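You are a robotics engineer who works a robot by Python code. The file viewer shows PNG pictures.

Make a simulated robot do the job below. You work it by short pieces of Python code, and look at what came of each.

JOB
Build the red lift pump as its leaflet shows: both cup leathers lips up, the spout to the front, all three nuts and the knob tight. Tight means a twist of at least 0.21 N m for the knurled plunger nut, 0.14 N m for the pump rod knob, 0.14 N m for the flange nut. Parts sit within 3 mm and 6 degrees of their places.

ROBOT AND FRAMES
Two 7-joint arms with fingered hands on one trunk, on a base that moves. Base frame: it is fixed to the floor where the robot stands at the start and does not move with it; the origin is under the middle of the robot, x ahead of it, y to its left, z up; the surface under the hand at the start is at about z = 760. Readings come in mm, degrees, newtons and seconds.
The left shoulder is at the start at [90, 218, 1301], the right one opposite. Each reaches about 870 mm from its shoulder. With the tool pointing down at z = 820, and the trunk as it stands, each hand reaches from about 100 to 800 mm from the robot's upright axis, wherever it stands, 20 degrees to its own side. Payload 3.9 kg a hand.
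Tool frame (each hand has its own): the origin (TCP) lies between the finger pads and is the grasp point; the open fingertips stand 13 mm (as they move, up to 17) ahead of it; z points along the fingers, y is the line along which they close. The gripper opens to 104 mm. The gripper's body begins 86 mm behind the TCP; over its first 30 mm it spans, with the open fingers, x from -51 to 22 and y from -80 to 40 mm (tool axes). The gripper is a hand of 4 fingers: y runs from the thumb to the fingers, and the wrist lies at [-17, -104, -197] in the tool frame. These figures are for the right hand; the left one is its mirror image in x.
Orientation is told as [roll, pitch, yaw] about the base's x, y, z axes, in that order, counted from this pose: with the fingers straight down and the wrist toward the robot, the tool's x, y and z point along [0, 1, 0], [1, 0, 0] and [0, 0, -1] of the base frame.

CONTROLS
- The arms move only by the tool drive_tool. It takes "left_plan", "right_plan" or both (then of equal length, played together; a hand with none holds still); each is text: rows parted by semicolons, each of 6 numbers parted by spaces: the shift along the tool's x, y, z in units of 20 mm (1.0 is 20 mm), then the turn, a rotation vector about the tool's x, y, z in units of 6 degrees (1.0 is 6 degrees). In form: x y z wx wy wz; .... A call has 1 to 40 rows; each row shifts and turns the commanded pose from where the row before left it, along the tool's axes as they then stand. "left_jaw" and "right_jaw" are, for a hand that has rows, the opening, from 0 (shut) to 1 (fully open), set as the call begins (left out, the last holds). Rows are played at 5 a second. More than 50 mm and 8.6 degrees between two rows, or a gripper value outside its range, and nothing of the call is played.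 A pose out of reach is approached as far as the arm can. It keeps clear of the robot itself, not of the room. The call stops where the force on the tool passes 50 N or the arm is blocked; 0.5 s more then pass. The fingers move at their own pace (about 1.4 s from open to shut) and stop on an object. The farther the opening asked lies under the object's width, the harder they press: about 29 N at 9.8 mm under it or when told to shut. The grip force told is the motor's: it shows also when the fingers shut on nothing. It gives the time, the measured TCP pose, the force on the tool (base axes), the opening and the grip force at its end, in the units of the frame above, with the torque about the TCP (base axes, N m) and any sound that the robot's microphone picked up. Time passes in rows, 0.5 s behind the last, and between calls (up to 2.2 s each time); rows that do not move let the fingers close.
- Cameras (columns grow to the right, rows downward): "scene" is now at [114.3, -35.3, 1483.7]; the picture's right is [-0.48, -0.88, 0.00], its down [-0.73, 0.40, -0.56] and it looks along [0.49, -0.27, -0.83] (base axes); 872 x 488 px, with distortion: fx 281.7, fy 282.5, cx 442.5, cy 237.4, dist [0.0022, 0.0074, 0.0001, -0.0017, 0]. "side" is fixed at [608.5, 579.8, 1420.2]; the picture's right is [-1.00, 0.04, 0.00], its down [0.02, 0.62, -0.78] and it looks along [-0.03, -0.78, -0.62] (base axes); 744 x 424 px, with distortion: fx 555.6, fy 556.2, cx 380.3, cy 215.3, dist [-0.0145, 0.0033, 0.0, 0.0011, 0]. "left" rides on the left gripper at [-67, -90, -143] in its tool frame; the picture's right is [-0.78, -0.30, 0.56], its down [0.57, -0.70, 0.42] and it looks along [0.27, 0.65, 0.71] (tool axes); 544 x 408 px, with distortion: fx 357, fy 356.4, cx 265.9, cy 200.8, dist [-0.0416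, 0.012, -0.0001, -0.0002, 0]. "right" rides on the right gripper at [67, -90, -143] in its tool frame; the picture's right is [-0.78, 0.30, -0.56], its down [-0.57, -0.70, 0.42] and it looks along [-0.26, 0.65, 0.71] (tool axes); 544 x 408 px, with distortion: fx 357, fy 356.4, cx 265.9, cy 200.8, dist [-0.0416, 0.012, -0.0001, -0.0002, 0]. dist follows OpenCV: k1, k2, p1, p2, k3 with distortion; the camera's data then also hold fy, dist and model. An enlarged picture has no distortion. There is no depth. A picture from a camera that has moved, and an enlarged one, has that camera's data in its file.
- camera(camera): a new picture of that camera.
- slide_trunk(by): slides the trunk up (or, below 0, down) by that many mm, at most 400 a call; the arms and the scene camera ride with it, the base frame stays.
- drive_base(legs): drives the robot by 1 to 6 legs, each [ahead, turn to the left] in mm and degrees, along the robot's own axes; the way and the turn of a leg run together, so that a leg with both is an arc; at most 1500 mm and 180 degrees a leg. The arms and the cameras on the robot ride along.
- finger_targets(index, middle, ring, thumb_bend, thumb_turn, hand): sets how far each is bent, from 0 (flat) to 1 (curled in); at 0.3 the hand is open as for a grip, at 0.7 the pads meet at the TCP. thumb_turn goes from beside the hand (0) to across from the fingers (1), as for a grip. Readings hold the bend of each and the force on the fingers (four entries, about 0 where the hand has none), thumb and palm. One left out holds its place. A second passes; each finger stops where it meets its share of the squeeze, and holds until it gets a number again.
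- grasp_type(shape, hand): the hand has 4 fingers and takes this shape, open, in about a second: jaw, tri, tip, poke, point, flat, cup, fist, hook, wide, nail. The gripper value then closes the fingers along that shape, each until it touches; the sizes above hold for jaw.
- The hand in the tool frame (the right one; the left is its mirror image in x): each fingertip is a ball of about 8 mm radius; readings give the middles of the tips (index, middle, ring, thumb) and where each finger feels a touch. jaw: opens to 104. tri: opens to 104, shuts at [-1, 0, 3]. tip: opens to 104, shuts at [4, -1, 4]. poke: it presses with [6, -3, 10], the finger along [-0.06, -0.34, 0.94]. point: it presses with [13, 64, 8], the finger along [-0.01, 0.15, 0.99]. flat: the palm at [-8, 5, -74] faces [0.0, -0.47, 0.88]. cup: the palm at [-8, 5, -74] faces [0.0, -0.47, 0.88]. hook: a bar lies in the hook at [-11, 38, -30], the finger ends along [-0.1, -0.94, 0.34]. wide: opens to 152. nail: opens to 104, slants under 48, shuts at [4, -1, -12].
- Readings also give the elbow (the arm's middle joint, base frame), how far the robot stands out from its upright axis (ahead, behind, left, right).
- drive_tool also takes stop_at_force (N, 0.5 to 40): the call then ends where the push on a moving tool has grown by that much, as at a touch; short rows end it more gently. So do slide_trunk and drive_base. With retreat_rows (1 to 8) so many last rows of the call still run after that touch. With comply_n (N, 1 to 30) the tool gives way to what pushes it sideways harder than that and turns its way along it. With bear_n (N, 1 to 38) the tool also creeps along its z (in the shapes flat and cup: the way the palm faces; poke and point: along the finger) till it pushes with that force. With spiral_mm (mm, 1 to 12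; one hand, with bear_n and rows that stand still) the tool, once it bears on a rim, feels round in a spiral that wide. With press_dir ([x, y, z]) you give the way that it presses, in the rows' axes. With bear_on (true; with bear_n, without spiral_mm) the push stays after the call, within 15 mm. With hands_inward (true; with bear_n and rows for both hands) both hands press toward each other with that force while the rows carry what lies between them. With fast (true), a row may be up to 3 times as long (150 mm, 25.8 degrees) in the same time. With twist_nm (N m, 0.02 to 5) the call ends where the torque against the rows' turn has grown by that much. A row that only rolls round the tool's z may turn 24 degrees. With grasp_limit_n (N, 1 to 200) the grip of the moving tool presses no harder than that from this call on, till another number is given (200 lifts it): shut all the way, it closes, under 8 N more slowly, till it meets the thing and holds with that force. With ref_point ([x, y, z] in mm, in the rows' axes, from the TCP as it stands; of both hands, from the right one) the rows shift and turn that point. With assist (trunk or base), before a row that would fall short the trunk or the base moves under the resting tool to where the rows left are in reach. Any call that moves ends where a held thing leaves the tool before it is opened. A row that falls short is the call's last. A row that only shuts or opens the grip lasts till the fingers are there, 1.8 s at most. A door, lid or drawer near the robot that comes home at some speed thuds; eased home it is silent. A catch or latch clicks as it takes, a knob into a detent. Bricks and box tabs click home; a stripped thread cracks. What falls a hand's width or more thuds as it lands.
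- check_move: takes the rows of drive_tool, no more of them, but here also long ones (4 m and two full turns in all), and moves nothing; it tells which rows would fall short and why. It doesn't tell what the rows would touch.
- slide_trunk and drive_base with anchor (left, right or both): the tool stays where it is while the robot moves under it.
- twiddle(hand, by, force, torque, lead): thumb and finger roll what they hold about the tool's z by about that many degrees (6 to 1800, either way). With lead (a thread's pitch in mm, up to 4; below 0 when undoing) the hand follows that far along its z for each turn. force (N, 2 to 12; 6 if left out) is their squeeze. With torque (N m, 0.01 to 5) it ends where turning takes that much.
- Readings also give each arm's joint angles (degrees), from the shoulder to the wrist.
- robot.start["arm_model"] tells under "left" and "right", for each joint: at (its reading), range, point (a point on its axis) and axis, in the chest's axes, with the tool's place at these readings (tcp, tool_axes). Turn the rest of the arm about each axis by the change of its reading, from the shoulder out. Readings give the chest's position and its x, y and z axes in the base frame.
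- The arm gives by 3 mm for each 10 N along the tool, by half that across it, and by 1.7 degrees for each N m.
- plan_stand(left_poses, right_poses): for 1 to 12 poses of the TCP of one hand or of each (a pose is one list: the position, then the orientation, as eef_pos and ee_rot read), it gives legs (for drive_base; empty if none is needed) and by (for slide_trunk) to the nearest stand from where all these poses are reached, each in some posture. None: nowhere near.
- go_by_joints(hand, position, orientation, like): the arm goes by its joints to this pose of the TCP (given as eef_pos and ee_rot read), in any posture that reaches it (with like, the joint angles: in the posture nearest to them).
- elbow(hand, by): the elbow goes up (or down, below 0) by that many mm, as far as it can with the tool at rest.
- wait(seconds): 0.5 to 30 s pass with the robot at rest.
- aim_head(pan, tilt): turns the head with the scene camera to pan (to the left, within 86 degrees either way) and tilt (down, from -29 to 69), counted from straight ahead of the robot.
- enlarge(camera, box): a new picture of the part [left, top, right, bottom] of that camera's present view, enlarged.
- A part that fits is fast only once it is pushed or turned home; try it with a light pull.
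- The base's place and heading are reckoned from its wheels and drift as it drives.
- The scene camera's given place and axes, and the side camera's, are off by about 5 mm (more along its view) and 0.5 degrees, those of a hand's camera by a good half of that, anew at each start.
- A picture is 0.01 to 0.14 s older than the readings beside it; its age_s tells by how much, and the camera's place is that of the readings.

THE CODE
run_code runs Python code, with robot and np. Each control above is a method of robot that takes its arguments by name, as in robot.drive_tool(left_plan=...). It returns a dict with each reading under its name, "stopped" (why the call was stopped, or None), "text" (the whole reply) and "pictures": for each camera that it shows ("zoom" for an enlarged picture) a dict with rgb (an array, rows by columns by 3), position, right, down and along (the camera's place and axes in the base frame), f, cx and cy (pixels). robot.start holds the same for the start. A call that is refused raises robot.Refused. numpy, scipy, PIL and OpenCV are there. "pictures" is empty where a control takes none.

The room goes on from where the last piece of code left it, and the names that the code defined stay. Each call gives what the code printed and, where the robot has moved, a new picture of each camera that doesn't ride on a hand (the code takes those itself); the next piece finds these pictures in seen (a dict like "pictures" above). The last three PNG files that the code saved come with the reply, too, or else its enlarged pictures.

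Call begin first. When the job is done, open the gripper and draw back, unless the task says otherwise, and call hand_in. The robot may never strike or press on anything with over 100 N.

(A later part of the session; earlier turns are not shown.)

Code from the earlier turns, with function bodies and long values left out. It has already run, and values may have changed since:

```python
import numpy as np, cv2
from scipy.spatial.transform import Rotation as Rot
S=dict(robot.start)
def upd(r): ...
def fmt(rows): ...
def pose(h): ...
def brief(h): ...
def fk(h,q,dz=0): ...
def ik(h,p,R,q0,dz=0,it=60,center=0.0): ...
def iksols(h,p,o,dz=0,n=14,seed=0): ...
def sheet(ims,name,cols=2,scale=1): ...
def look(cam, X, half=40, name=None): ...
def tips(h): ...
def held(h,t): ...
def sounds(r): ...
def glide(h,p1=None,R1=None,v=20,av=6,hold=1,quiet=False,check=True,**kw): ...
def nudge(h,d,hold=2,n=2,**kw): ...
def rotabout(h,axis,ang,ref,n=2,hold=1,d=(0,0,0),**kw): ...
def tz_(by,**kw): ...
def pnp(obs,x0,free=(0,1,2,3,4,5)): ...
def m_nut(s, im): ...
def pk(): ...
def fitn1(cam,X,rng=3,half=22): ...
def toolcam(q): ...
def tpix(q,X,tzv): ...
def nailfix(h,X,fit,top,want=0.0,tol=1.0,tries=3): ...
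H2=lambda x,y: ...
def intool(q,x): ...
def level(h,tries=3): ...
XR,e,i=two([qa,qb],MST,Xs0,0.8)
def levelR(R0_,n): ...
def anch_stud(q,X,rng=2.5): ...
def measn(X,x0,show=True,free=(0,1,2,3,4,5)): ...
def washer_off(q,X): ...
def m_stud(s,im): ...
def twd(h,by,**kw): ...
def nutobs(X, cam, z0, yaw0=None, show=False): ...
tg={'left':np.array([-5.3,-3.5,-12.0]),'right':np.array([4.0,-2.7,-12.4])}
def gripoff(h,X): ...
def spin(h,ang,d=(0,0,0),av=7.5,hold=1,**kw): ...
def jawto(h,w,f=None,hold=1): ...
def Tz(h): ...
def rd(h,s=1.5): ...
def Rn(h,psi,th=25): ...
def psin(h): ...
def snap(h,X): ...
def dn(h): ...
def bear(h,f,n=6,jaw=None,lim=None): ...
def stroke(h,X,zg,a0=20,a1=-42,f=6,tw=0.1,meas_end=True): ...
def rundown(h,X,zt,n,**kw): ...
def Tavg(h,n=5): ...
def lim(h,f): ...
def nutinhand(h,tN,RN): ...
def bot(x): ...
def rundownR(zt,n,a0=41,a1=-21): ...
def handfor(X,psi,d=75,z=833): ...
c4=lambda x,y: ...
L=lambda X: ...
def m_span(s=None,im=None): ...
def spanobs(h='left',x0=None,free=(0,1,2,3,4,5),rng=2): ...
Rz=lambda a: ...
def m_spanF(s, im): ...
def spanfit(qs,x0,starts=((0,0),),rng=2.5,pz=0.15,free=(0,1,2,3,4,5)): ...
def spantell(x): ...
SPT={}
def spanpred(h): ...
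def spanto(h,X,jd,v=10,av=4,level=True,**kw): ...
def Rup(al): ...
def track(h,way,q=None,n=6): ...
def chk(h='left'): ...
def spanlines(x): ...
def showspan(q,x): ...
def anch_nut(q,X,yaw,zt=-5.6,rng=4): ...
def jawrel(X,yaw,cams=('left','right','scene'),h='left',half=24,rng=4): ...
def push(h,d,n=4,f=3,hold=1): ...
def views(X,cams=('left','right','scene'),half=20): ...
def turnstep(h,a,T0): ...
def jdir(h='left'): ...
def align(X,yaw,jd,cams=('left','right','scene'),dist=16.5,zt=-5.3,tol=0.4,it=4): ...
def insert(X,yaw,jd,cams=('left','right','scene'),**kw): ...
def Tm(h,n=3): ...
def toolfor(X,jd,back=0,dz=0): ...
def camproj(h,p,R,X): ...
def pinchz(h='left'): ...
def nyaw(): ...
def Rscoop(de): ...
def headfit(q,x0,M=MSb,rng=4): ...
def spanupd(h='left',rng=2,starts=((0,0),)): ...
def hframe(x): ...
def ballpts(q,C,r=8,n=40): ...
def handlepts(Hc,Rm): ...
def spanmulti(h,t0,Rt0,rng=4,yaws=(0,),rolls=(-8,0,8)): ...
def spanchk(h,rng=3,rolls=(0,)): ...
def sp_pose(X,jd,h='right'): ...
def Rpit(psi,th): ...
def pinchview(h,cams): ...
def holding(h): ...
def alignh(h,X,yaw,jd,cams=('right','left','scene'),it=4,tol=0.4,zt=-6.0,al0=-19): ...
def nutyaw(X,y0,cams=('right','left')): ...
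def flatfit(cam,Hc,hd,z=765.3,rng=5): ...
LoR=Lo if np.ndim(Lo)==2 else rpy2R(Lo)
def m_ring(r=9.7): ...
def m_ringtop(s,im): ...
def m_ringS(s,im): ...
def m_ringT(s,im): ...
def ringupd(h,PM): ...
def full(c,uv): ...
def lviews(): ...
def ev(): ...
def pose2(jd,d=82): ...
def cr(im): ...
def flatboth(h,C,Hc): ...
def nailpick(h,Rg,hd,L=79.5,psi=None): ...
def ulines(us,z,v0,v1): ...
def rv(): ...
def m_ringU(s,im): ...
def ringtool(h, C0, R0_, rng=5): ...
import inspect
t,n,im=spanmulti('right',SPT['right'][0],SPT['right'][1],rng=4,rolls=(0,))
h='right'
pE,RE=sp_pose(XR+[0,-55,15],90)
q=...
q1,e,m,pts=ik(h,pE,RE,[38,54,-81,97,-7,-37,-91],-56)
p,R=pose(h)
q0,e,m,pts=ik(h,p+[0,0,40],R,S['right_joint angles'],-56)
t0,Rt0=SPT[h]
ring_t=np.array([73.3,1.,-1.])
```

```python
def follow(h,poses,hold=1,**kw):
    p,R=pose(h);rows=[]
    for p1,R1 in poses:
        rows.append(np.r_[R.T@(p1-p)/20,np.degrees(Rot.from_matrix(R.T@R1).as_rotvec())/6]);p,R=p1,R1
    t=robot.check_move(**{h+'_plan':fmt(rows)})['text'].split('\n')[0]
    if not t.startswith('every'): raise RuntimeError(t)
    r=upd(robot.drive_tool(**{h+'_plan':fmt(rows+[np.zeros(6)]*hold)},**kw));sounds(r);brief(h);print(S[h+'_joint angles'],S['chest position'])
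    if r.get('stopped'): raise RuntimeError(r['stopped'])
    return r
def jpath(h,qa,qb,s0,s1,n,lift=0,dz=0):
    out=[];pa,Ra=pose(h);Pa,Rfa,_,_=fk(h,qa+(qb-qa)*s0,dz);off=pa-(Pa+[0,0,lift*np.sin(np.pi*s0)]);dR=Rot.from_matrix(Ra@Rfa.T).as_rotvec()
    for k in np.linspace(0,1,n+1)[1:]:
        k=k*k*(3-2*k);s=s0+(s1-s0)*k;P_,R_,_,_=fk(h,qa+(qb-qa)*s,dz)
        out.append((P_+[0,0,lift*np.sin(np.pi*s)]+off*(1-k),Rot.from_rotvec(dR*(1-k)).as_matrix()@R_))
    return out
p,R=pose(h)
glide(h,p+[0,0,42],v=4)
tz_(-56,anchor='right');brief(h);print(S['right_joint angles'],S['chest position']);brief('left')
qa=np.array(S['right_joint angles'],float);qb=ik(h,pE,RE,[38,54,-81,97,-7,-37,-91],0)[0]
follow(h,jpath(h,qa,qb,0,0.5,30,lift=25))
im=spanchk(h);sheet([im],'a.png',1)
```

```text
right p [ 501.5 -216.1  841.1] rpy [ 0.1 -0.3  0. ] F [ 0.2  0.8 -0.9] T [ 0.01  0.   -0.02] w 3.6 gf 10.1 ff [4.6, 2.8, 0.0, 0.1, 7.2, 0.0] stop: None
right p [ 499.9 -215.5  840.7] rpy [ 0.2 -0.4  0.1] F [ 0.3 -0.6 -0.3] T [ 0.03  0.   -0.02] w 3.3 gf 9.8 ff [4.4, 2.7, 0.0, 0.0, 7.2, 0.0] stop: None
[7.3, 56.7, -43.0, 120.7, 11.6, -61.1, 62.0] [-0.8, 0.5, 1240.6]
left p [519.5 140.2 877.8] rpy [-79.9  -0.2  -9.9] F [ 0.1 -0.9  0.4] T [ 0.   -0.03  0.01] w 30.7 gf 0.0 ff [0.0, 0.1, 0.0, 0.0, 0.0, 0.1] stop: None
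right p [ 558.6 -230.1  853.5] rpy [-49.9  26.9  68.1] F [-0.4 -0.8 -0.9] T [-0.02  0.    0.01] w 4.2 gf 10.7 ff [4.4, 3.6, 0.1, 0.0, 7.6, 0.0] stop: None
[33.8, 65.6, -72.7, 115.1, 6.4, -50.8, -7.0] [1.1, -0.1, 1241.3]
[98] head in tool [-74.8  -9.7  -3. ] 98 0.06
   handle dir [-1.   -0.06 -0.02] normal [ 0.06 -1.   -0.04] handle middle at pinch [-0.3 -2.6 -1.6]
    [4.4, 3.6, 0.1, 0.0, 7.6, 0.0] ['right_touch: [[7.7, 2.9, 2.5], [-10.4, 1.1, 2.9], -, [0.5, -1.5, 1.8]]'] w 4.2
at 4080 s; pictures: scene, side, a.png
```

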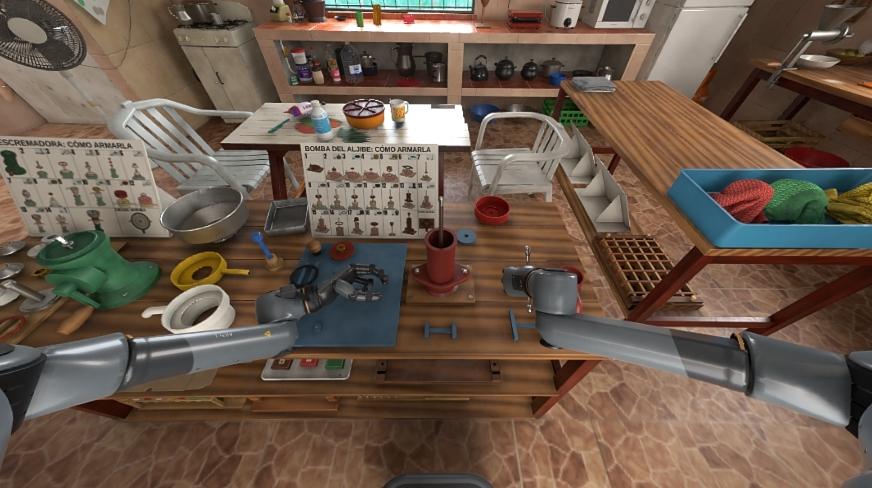

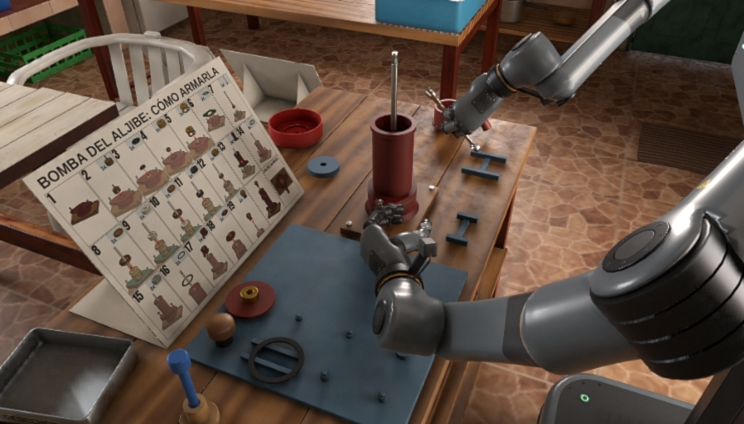

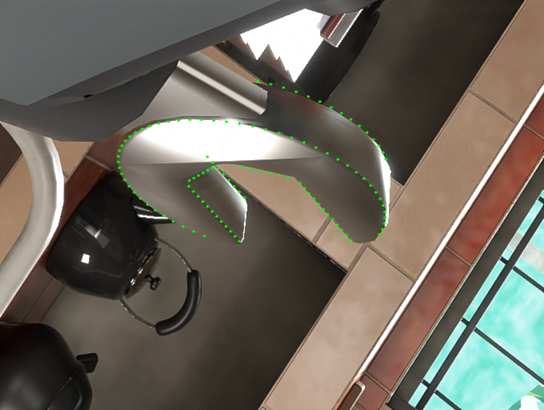

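```python
qa2=np.array(S['right_joint angles'],float)
pE,RE=sp_pose(XR+[0,-55,15],90);qb=ik(h,pE,RE,qb,0)[0]
ps=jpath(h,qa2,qb,0,1,32,lift=5)
print([ (p_+R_@np.array([73,1,-1.])).round(0).tolist() for p_,R_ in ps[::5]])
follow(h,ps)
im=spanchk(h)
glide('left',(480,55,865),Rz(8)@LoR,v=10)
ims=nutyaw(XR,0,cams=('left','scene'))
sheet([im]+ims,'a.png',2)
```

```text
[[506.0, -235.0, 804.0], [517.0, -247.0, 805.0], [543.0, -267.0, 811.0], [577.0, -283.0, 824.0], [611.0, -284.0, 838.0], [634.0, -275.0, 848.0], [644.0, -267.0, 852.0]]
right p [ 627.9 -194.4  848.2] rpy [  53.4   85.8 -112. ] F [-0.1 -0.2 -1.1] T [-0.02 -0.01 -0.01] w 2.2 gf 9.7 ff [4.4, 3.9, 0.0, 0.0, 7.6, 0.0] stop: None
[52.0, 62.2, -99.3, 97.6, -17.4, -34.7, -69.9] [1.1, -0.1, 1241.3]
[93] head in tool [-74.2  -9.6  -2.8] 93 0.05
   handle dir [-1.   -0.06 -0.  ] normal [ 0.06 -1.   -0.06] handle middle at pinch [-0.3 -2.2 -2.6]
    [4.4, 3.9, 0.0, 0.0, 7.6, 0.0] ['right_touch: [[8.7, 2.6, 3.1], [-11.4, 1.6, 2.7], -, [0.0, -1.1, 1.8]]'] w 2.2
left p [480.4  55.3 864.3] rpy [-79.9   0.   19.8] F [0.4 0.3 0.6] T [ 0.01 -0.01  0.03] w 30.7 gf 0.1 ff [0.0, 0.0, 0.0, 0.0, 0.0, 0.0] stop: None
left [(np.float64(-6.0), 87), (np.float64(-4.5), 90), (np.float64(-3.0), 90), (np.float64(-1.5), 96), (np.float64(0.0), 111), (np.float64(1.5), 99), (np.float64(3.0), 101), (np.float64(4.5), 96), (np.float64(6.0), 97)]
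scene [(np.float64(-6.0), 56), (np.float64(-4.5), 57), (np.float64(-3.0), 61), (np.float64(-1.5), 58), (np.float64(0.0), 57), (np.float64(1.5), 57), (np.float64(3.0), 60), (np.float64(4.5), 58), (np.float64(6.0), 59)]
at 4090 s; pictures: scene, side, a.png
```

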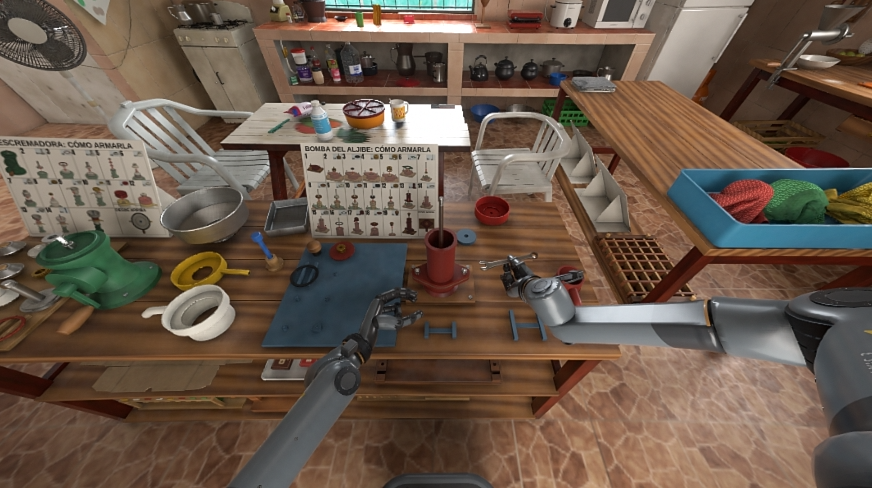

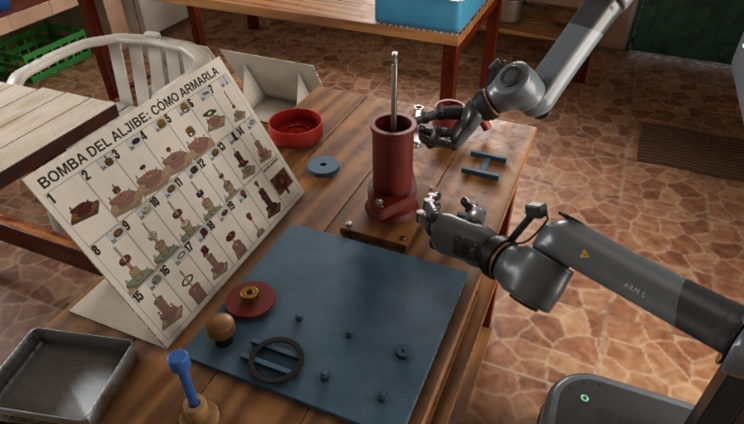

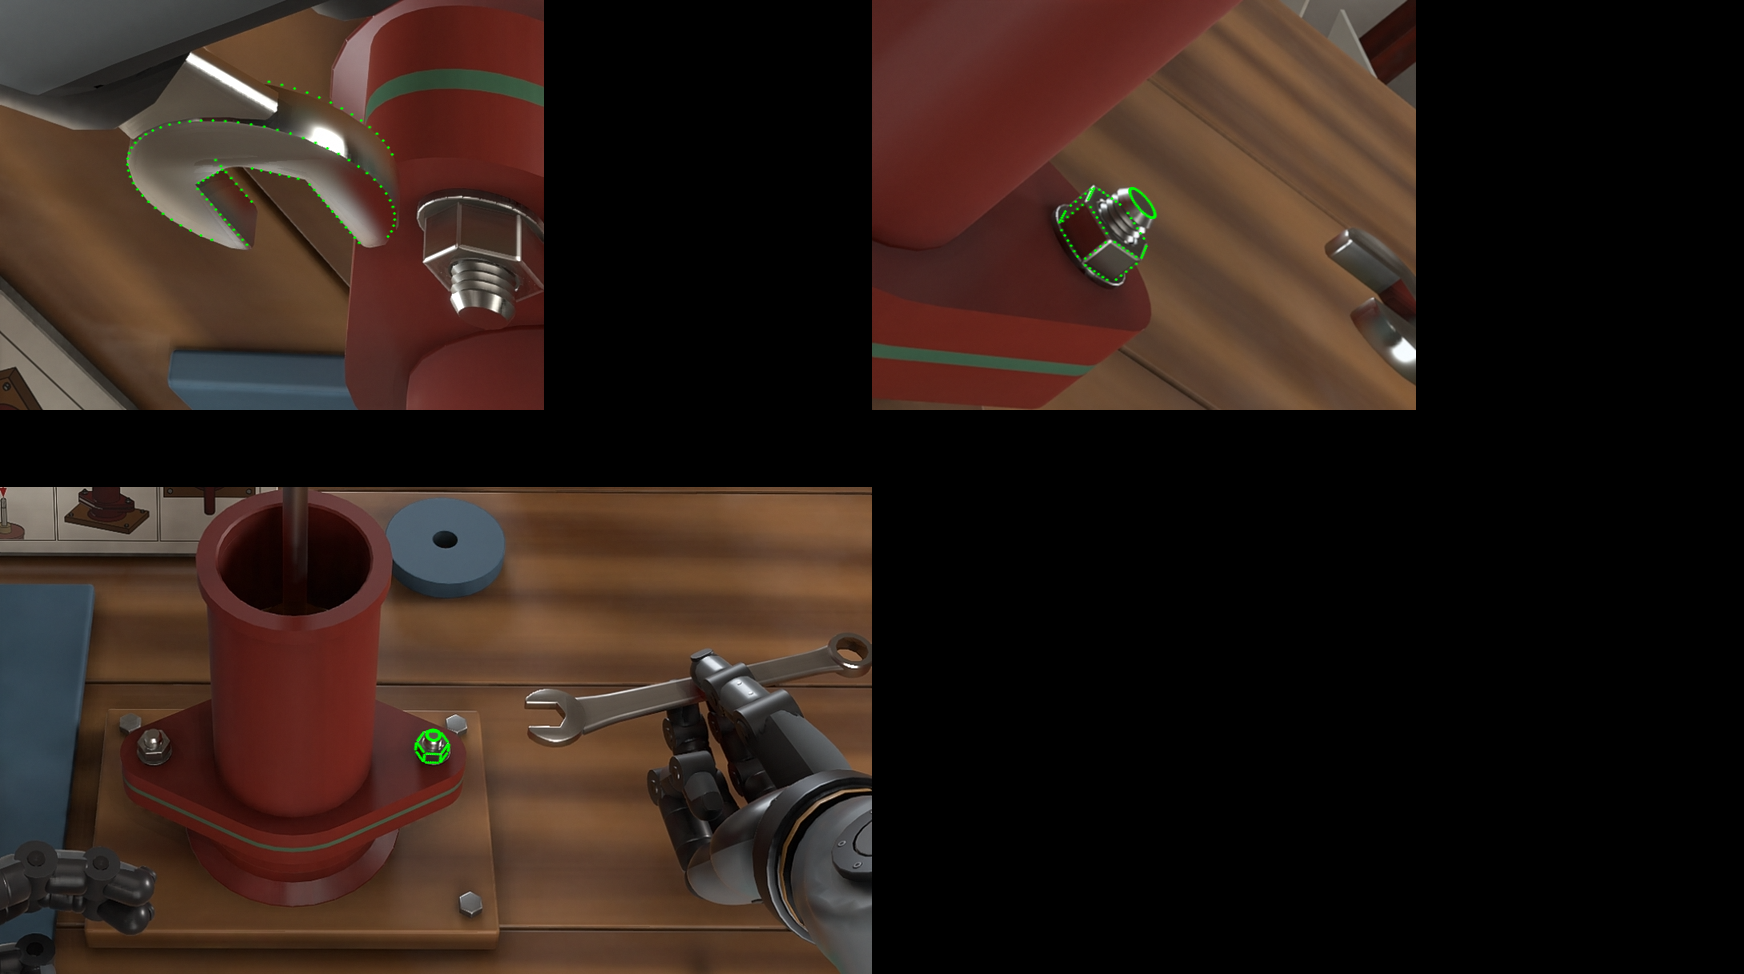

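```python
spanto(h,XR+[0,-24,-4],90,v=5,av=2,hold=2,stop_at_force=3);brief(h)
spanchk(h)
al,la,dz,ims=alignh(h,XR,0,90,('right','left','scene'),it=4,zt=-5.8,al0=-19)
sheet(ims,'a.png',3)
```

```text
at [605.7 -92.4 837.2] F [ 0.1  0.1 -1.2] [52.7, 56.3, -101.0, 94.7, -15.9, -37.3, -70.3] 
right p [ 627.3 -163.9  832.2] rpy [  49.7   85.2 -115.3] F [0.5 0.6 0.1] T [-0.02  0.    0.01] w 2.2 gf 9.8 ff [4.5, 3.8, 0.1, 0.0, 7.6, 0.0] stop: None
[98] head in tool [-73.5 -10.2  -3.5] 98 0.08
   handle dir [-1.   -0.08  0.  ] normal [ 0.08 -1.   -0.06] handle middle at pinch [-0.4 -1.9 -3.5]
    [4.5, 3.8, 0.1, 0.0, 7.6, 0.0] ['right_touch: [[8.1, 3.8, 2.2], [-11.4, 2.2, 3.5], -, [-0.4, -0.4, 2.6]]'] w 2.2
    right (array([-1.3, -0.2,  0. ]), 97, 0.07) [ -0.4 -24.1  -3.2] 90 0.08
    left (array([ 2.2, -1.8,  0. ]), 114, 0.08) [ -5.6 -17.9  -1.7] 49 0.16
    scene (array([-2.2,  0.4,  0. ]), 57, 0.21) [ -1.2 -20.3  -1.7] 52 0.21
  jaw - stud top [  0.33 -21.83  -4.18] [0.54, 1.12, 1.19]
  along -21.83 side -0.33 dz -1.62 jd 89.8
[96] head in tool [-73.5 -11.   -4.5] 96 0.07
   handle dir [-1.   -0.09  0.01] normal [ 0.09 -0.99 -0.07] handle middle at pinch [-0.5 -1.9 -5.1]
    [4.3, 4.1, 0.0, 0.1, 7.9, 0.1] ['right_touch: [[7.9, 4.1, 2.7], [-11.2, 2.1, 2.6], -, [0.1, -1.0, 1.9]]'] w 3.3
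    right (array([-1.8, -2.8,  0. ]), 84, 0.08) [ -0.6 -19.3  -5.8] 87 0.08
    left (array([ 2.3, -2. ,  0. ]), 98, 0.09) [ -7.3 -16.9  -3. ] 51 0.15
    scene (array([-2.3,  0.4,  0. ]), 53, 0.22) [ -2.9 -18.   -3. ] 54 0.2
  jaw - stud top [ -1.77 -19.86  -5.14] [0.75, 1.57, 1.62]
  along -19.86 side 1.77 dz -0.66 jd 89.7
[94] head in tool [-73.6 -10.9  -4.4] 94 0.06
   handle dir [-1.   -0.09  0.01] normal [ 0.09 -0.99 -0.07] handle middle at pinch [-0.5 -1.8 -5.2]
    [4.3, 4.2, 0.0, 0.1, 7.8, 0.0] ['right_touch: [[8.2, 3.6, 2.9], [-10.8, 2.3, 3.0], -, [0.2, -1.5, 2.0]]'] w 3.3
    right (array([-0.5,  0.5,  0. ]), 94, 0.08) [ -1.1 -22.5  -4.2] 86 0.07
    left (array([ 2.2, -1.9,  0. ]), 105, 0.08) [ -1.3 -16.6  -5.3] 66 0.13
    scene (array([-2.5,  0.7,  0. ]), 52, 0.22) [  0.3 -18.3  -5.3] 50 0.22
  jaw - stud top [  1.05 -18.59  -6.44] [0.06, 0.15, 0.17]
  along -18.59 side -1.05 dz 0.64 jd 89.7
[92] head in tool [-73.3 -11.1  -4.7] 92 0.07
   handle dir [-1.   -0.09  0.01] normal [ 0.09 -0.99 -0.07] handle middle at pinch [-0.5 -1.9 -5.4]
    [4.3, 4.3, 0.0, 0.1, 7.8, 0.0] ['right_touch: [[7.2, 4.1, 3.2], [-11.0, 2.2, 3.2], -, [-0.2, -0.6, 1.5]]'] w 3.3
    right (array([-0.5,  0.5,  0. ]), 95, 0.09) [ -1.2 -22.9  -4.1] 85 0.07
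    left (array([ 2.3, -1.9,  0. ]), 105, 0.08) [ -1.9 -16.3  -5.2] 63 0.16
    scene (array([-2.4,  0.9,  0. ]), 61, 0.17) [  0.1 -18.6  -5.2] 48 0.21
  jaw - stud top [  1.03 -18.83  -6.53] [0.02, 0.11, 0.1]
  along -18.83 side -1.03 dz 0.73 jd 89.7
at 4096 s; pictures: scene, side, a.png
```

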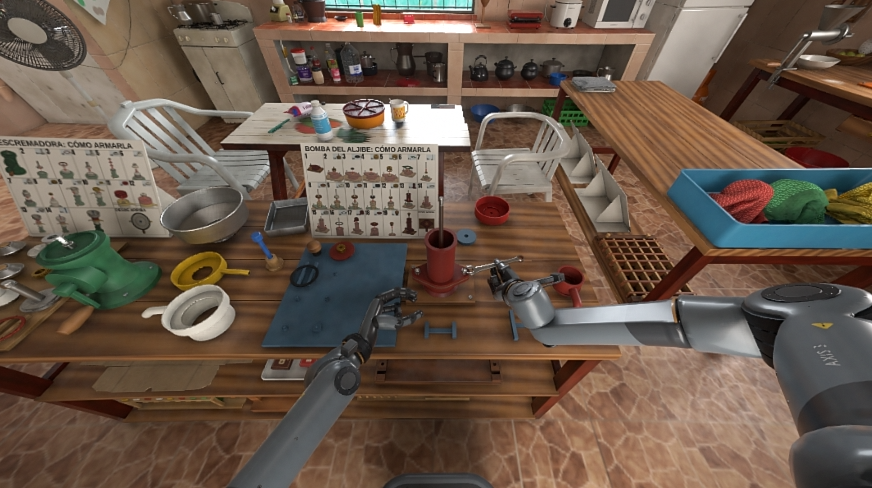

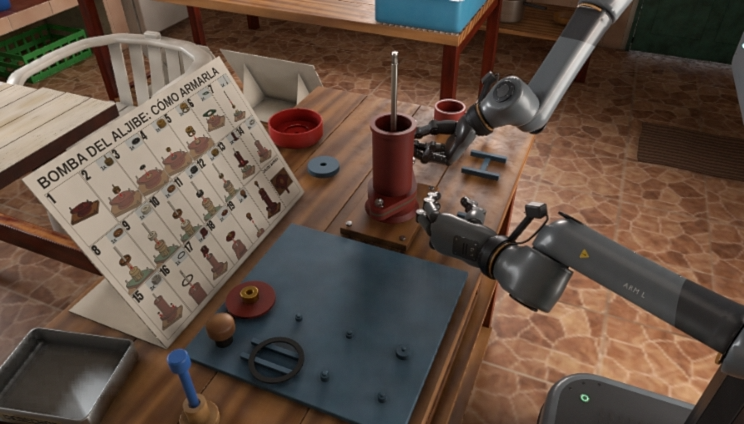

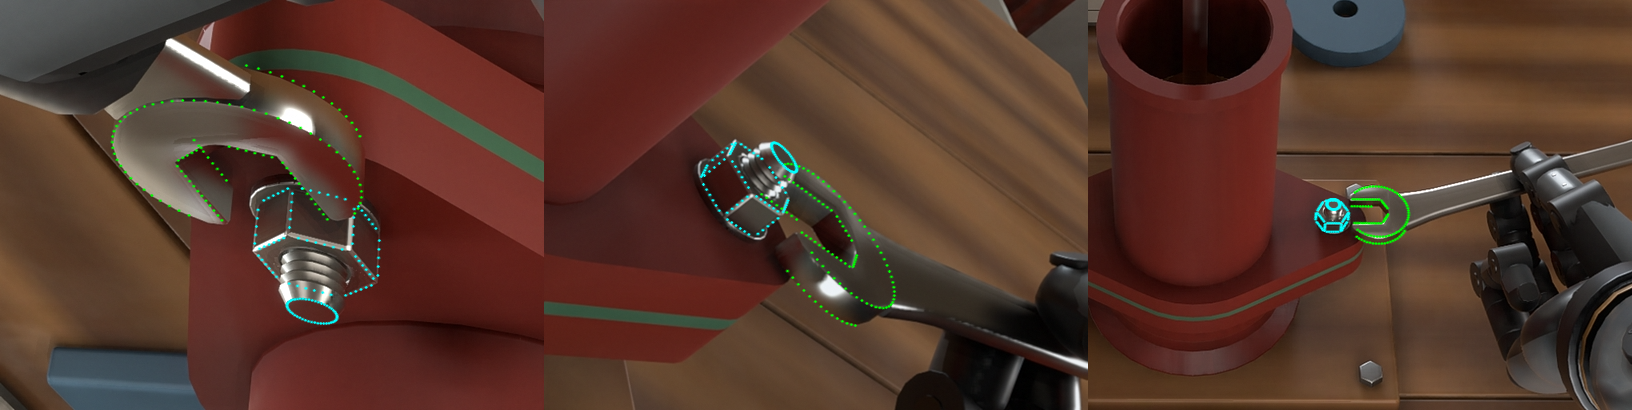

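```python
nudge(h,[-1.1,1.0,0.7],hold=2,n=3)
d,ims=jawrel(XR,0,('right','left','scene'),h=h,half=24,rng=6)
sheet(ims,'a.png',3)
```

```text
right (array([0.1, 0.3, 0. ]), 95, 0.09) [ -2.4 -21.6  -3.2] 86 0.08
    left (array([ 2.2, -1.9,  0. ]), 112, 0.08) [ -7.9 -15.3  -1.8] 51 0.13
    scene (array([-2.1,  0.4,  0. ]), 55, 0.22) [ -3.2 -16.9  -1.8] 51 0.22
  jaw - stud top [ -1.75 -18.83  -4.38] [0.8, 1.56, 1.67]
at 4098 s; pictures: scene, side, a.png
```

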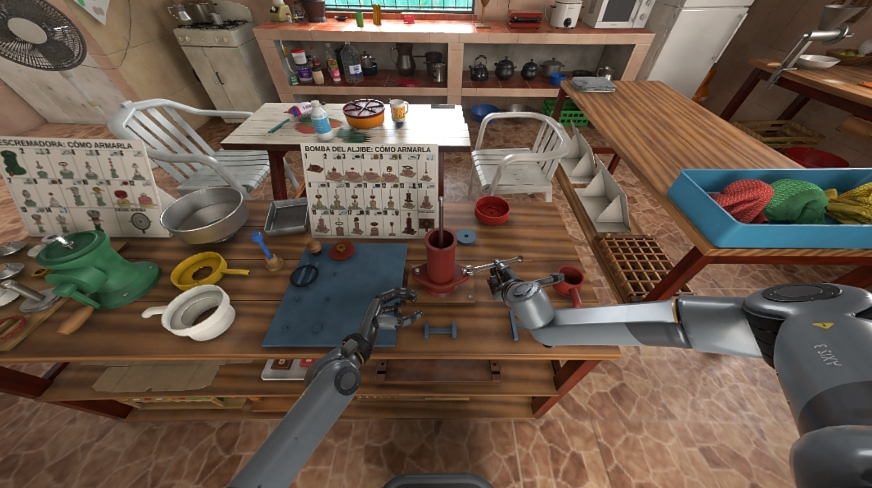

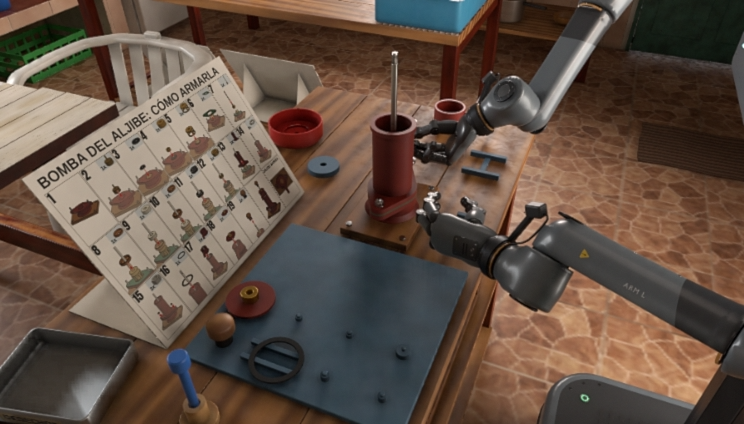

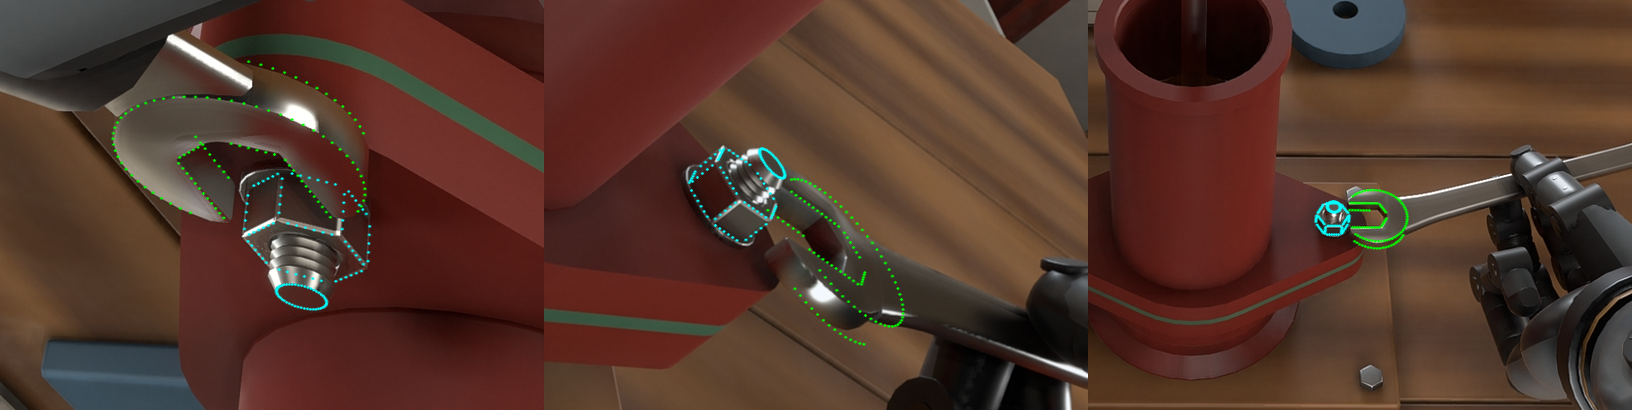

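```python
def spanchk2(h,b=5.0):
    c=np.array([67,-90,-143.]);t0,Rt0=SPT[h];e=(t0-c)/np.linalg.norm(t0-c)
    t,n,im=spanmulti(h,t0-b*e,Rt0,rng=3,rolls=(0,))
    if n>75:
        e=(t[0]-c)/np.linalg.norm(t[0]-c);SPT[h]=(c+e*DSP,t[1])
    print('   ',S[h+'_finger forces'],'w',S[h+'_gripper_width'],SPT[h][0].round(1));return im
c=np.array([67,-90,-143.]);DSP=np.linalg.norm(SPT[h][0]-c)+5.2;print(DSP)
e=(SPT[h][0]-c)/np.linalg.norm(SPT[h][0]-c);SPT[h]=(c+e*DSP,SPT[h][1])
spanchk2(h)
d,ims=jawrel(XR,0,('right','left','scene'),h=h,half=24,rng=2.5)
sheet(ims,'a.png',3)
```

```text
217.40637659335812
[90] head in tool [-73.9 -10.7  -4.2] 90 0.06
   handle dir [-1.   -0.08 -0.02] normal [ 0.08 -0.99 -0.07] handle middle at pinch [-0.5 -2.1 -2.7]
    [4.3, 4.2, 0.0, 0.0, 7.8, 0.1] w 3.3 [-76.7  -9.1  -1.4]
    right (array([0.1, 0.2, 0. ]), 91, 0.09) [ -0.1 -17.9  -5.6] 73 0.1
    left (array([ 2.3, -1.9,  0. ]), 111, 0.08) [ -2.9 -15.5  -4.3] 75 0.1
    scene (array([-2.2,  0.5,  0. ]), 59, 0.2) [ -1.3 -17.3  -4.3] 45 0.25
  jaw - stud top [ -0.21 -17.67  -5.64] [0.15, 0.19, 0.24]
at 4098 s; pictures: a.png
```

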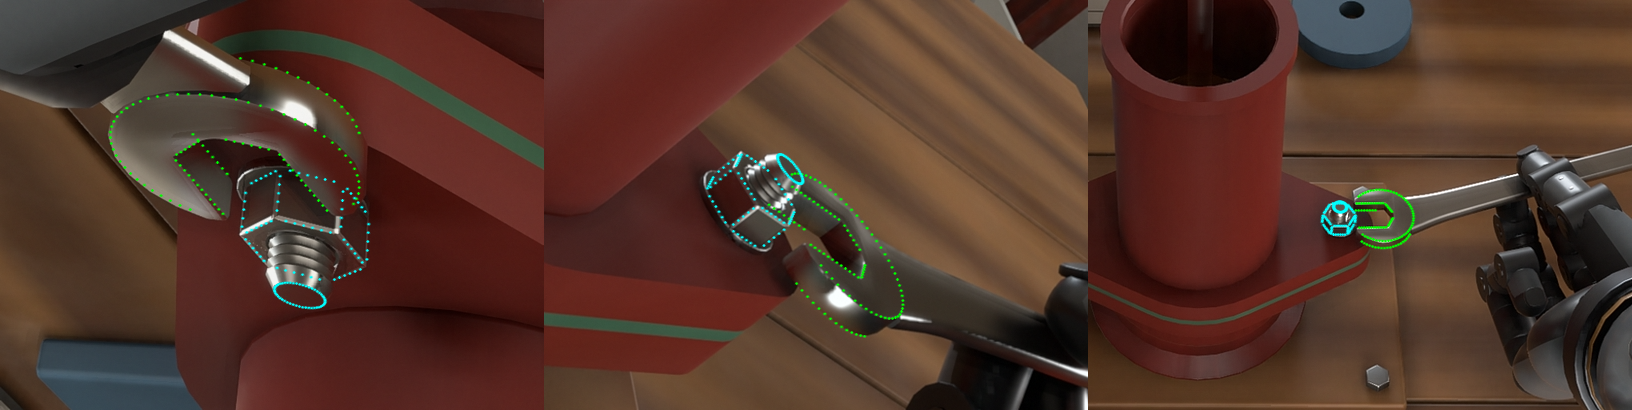

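```python
r=push(h,[0,9,0],n=9,f=2.5)
spanchk2(h)
d,ims=jawrel(XR,0,('right','left','scene'),h=h,half=24,rng=2.5)
sheet(ims,'a.png',3)
```

```text
right p [ 626.9 -150.   831.2] rpy [  53.6   84.2 -110.9] F [ 0.7 -0.6 -0.5] T [-0.01 -0.04 -0.01] w 3.3 gf 10.6 ff [4.4, 4.2, 0.0, 0.0, 7.9, 0.1] stop: None
[94] head in tool [-73.3 -11.1  -4.6] 94 0.09
   handle dir [-1.   -0.09 -0.01] normal [ 0.09 -0.99 -0.07] handle middle at pinch [-0.6 -1.6 -3.7]
    [4.4, 4.2, 0.0, 0.0, 7.9, 0.1] w 3.3 [-76.7  -9.2  -1.3]
    right (array([-1.9, -0.3,  0. ]), 75, 0.05) [ 1.  -6.  -6.6] 63 0.11
    left (array([ 2.3, -1.9,  0. ]), 86, 0.08) [-1.1 -6.7 -5.3] 52 0.18
    scene (array([ 1.1, -0.6,  0. ]), 41, 0.21) [-3.4 -6.5 -5.3] 45 0.26
  jaw - stud top [-0.76 -7.11 -6.2 ] [1.12, 0.62, 1.61]
at 4100 s; pictures: scene, side, a.png
```

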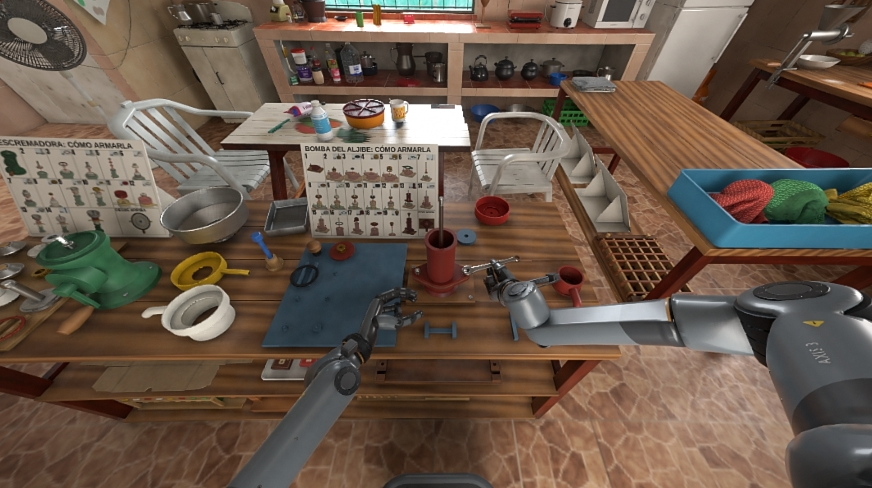

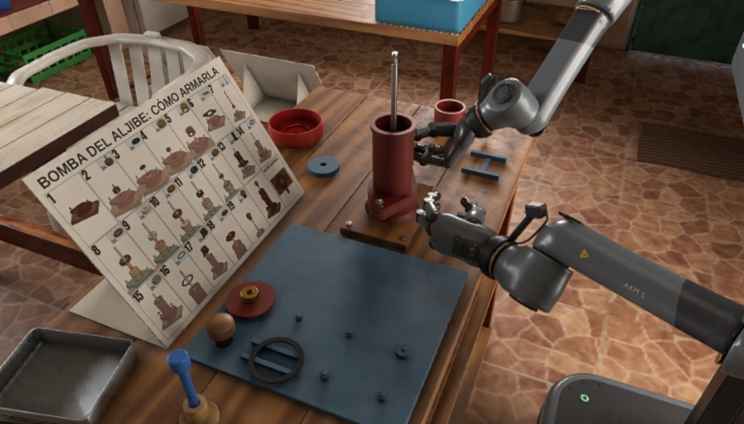

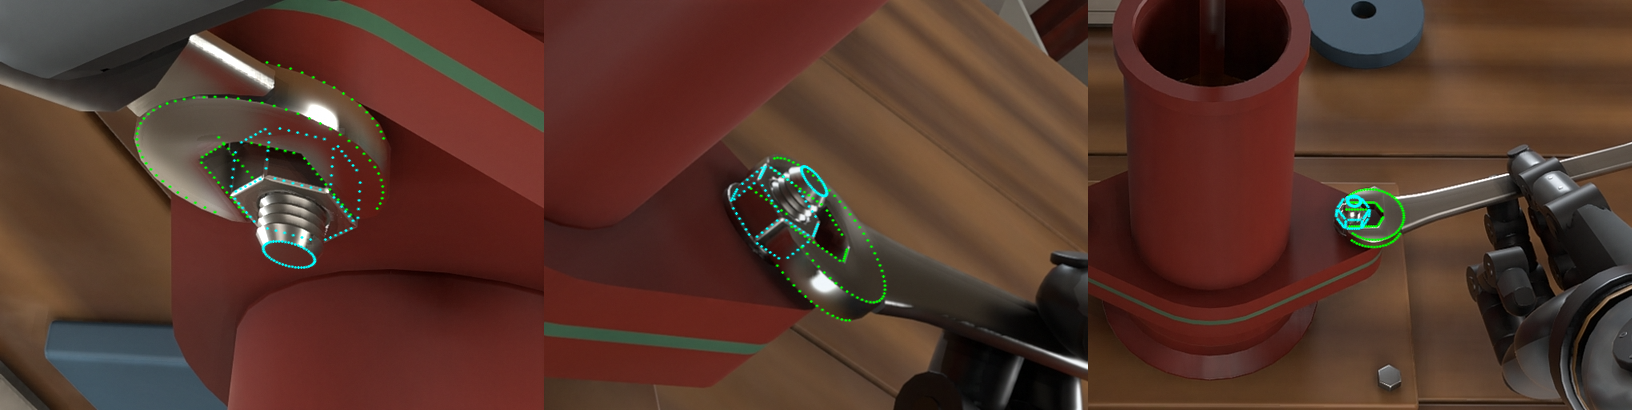

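```python
r=push(h,[0,5.0,0],n=6,f=2.0)
spanchk2(h)
d,ims=jawrel(XR,0,('right','left','scene'),h=h,half=24,rng=2.5)
print(Tm(h,2))
sheet(ims,'a.png',3)
```

```text
right p [ 626.8 -146.4  832.3] rpy [  53.7   84.2 -110.8] F [-0.8  0.2 -0.6] T [ 0.03  0.   -0.03] w 3.3 gf 9.9 ff [4.4, 4.1, 0.0, 0.1, 7.9, 0.1] stop: None
[99] head in tool [-73.1 -11.2  -4.9] 99 0.08
   handle dir [-0.99 -0.09 -0.04] normal [ 0.09 -0.99 -0.07] handle middle at pinch [-0.6 -2.1 -2.2]
    [4.4, 4.1, 0.0, 0.1, 7.9, 0.1] w 3.3 [-76.7  -9.2  -1.3]
    right (array([-0.7, -0.4,  0. ]), 84, 0.03) [-0.  -3.4 -5.1] 65 0.12
    left (array([ 2.3, -1.9,  0. ]), 82, 0.09) [-2.1 -1.5 -4.2] 47 0.19
    scene (array([-2.1,  0.5,  0. ]), 59, 0.17) [-0.6 -3.5 -4.2] 47 0.26
  jaw - stud top [ 0.06 -3.46 -5.16] [0.13, 0.16, 0.19]
(np.float64(-0.0023023541188907856), array([ 0.24, -0.12, -0.48]))
at 4102 s; pictures: scene, side, a.png
```

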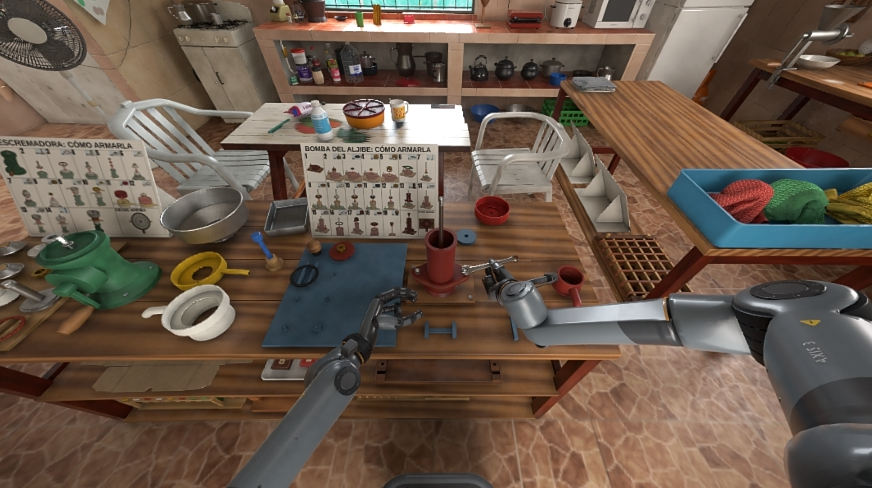

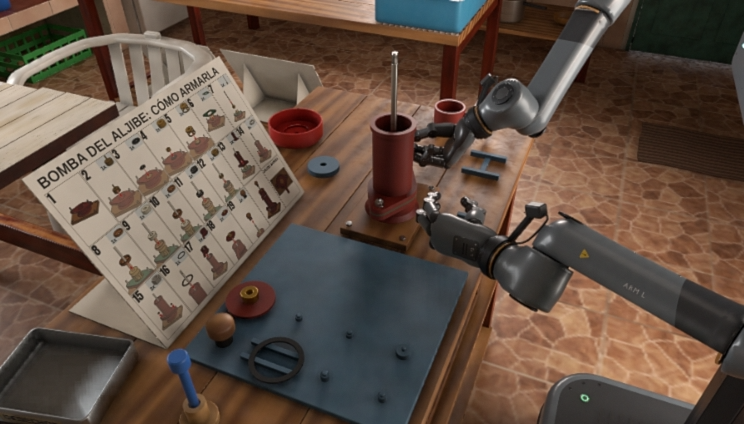

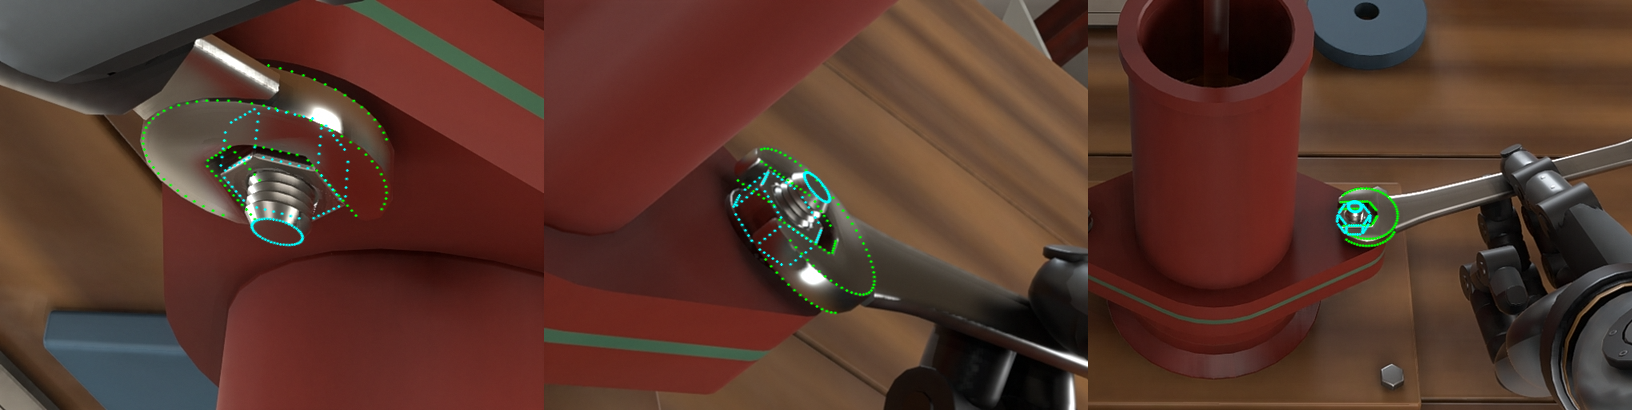

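```python
nudge(h,[0,1.4,-0.8],hold=2,n=3)
spanchk2(h)
d,ims=jawrel(XR,0,('right','left','scene'),h=h,half=24,rng=2.5)
print(Tm(h,2));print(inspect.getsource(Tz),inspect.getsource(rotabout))
sheet(ims,'a.png',3)
```

```text
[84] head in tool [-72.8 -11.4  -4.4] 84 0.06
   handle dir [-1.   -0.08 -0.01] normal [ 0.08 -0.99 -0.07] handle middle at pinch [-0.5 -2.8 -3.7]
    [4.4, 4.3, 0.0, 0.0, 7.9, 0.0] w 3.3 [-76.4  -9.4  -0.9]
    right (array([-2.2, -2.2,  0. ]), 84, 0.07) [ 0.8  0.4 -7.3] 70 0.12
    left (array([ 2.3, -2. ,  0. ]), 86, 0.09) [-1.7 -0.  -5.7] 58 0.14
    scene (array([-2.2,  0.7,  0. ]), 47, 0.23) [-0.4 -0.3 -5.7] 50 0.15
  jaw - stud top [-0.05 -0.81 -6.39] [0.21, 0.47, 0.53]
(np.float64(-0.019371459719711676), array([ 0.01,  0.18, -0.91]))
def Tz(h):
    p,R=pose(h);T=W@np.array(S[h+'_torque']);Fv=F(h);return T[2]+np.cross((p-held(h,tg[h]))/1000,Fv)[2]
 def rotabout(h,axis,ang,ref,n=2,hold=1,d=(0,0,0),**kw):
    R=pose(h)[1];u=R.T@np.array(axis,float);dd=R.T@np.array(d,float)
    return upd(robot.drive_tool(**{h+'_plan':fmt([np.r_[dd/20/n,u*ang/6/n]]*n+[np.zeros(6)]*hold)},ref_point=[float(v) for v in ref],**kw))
at 4105 s; pictures: scene, side, a.png
```

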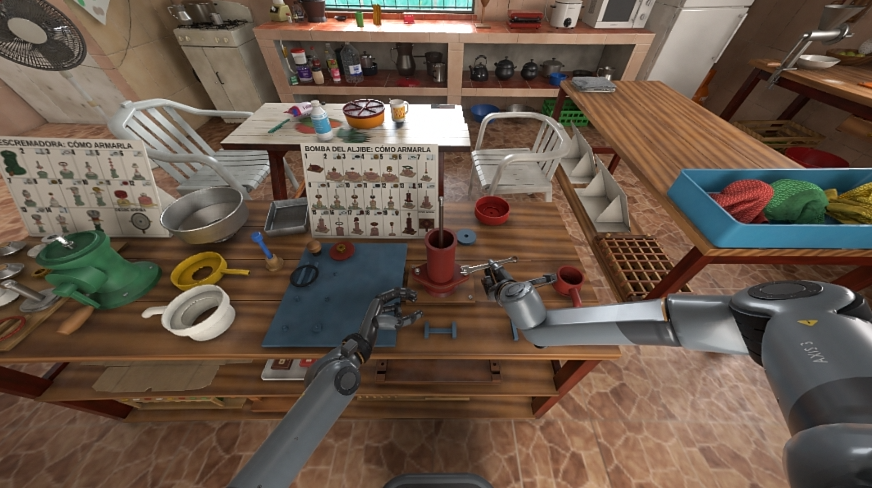

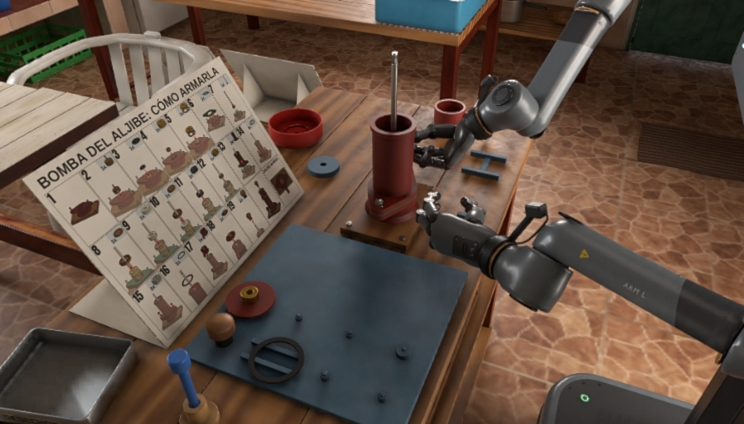

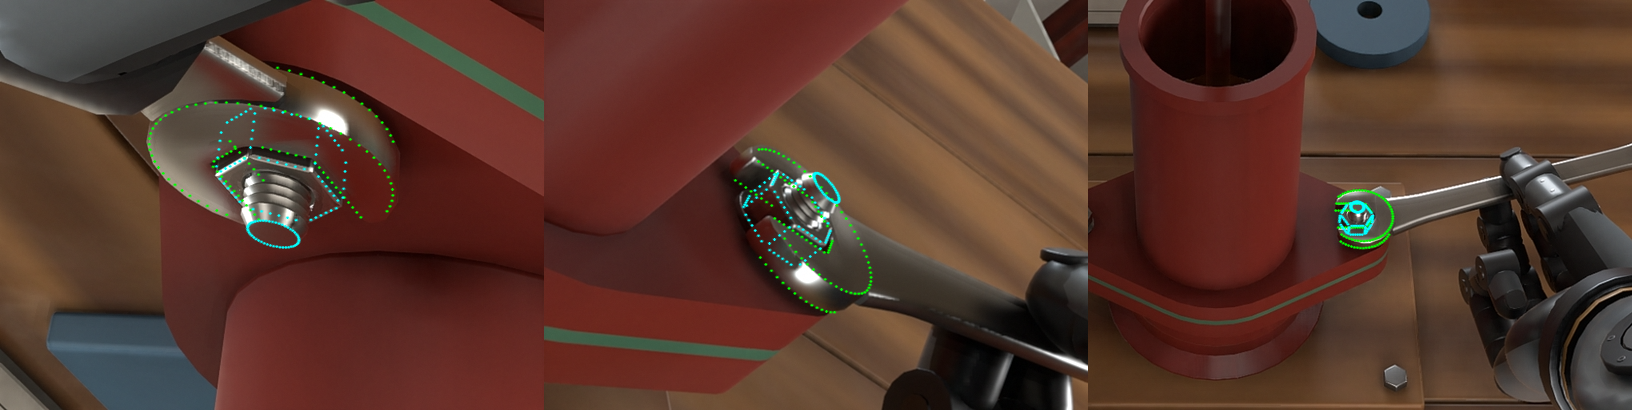

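```python
p,R=pose(h);tg[h]=SPT[h][0]+R.T@(-d*[1,1,0])
print(tg[h],held(h,tg[h]))
for k in range(4):
    T=turnstep(h,-6,0)
    if abs(T)>0.3 or not holding(h): break
im=spanchk2(h)
d,ims=jawrel(XR,jdir(h)-90+3,('right','left','scene'),h=h,half=24,rng=2.5)
sheet(ims,'a.png',3)
```

```text
[-77.18  -9.48  -0.6 ] [605.62 -68.84 833.89]
jaw 85.0 head [604.3 -70.3 833. ] T 0.158 F [ 2.   0.7 -0.8] [4.3, 4.0, 0.0, 0.0, 7.6, 0.0] 
jaw 78.8 head [606.  -71.4 834.9] T 0.183 F [ 2.3  1.2 -0.9] [4.1, 4.1, 0.0, 0.1, 7.5, 0.1] 
jaw 72.9 head [606.1 -69.7 833.4] T 0.182 F [ 2.4  0.7 -0.9] [4.2, 4.0, 0.0, 0.0, 7.5, 0.0] 
jaw 66.5 head [609.5 -72.5 834. ] T 0.461 F [ 5.8  0.2 -0.9] [3.5, 4.1, 0.1, 0.1, 6.5, 0.0] 
[99] head in tool [-75.4 -10.   -6.1] 99 0.05
   handle dir [-0.99 -0.07 -0.1 ] normal [ 0.07 -1.   -0.06] handle middle at pinch [-0.7 -2.4  1.6]
    [3.5, 4.1, 0.1, 0.1, 6.5, 0.0] w 2.7 [-78.3  -8.4  -3.4]
    right (array([-0.3,  0.4,  0. ]), 83, 0.05) [ 0.8 -0.7 -7.2] 79 0.09
    left (array([ 0.7, -0.2,  0. ]), 78, 0.1) [-0.1 -2.  -6.5] 87 0.1
    scene (array([-1.6, -0.8,  0. ]), 36, 0.23) [-1.1 -0.3 -6.5] 52 0.22
  jaw - stud top [-0.76 -1.11 -6.41] [0.59, 0.44, 0.86]
at 4114 s; pictures: scene, side, a.png
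```

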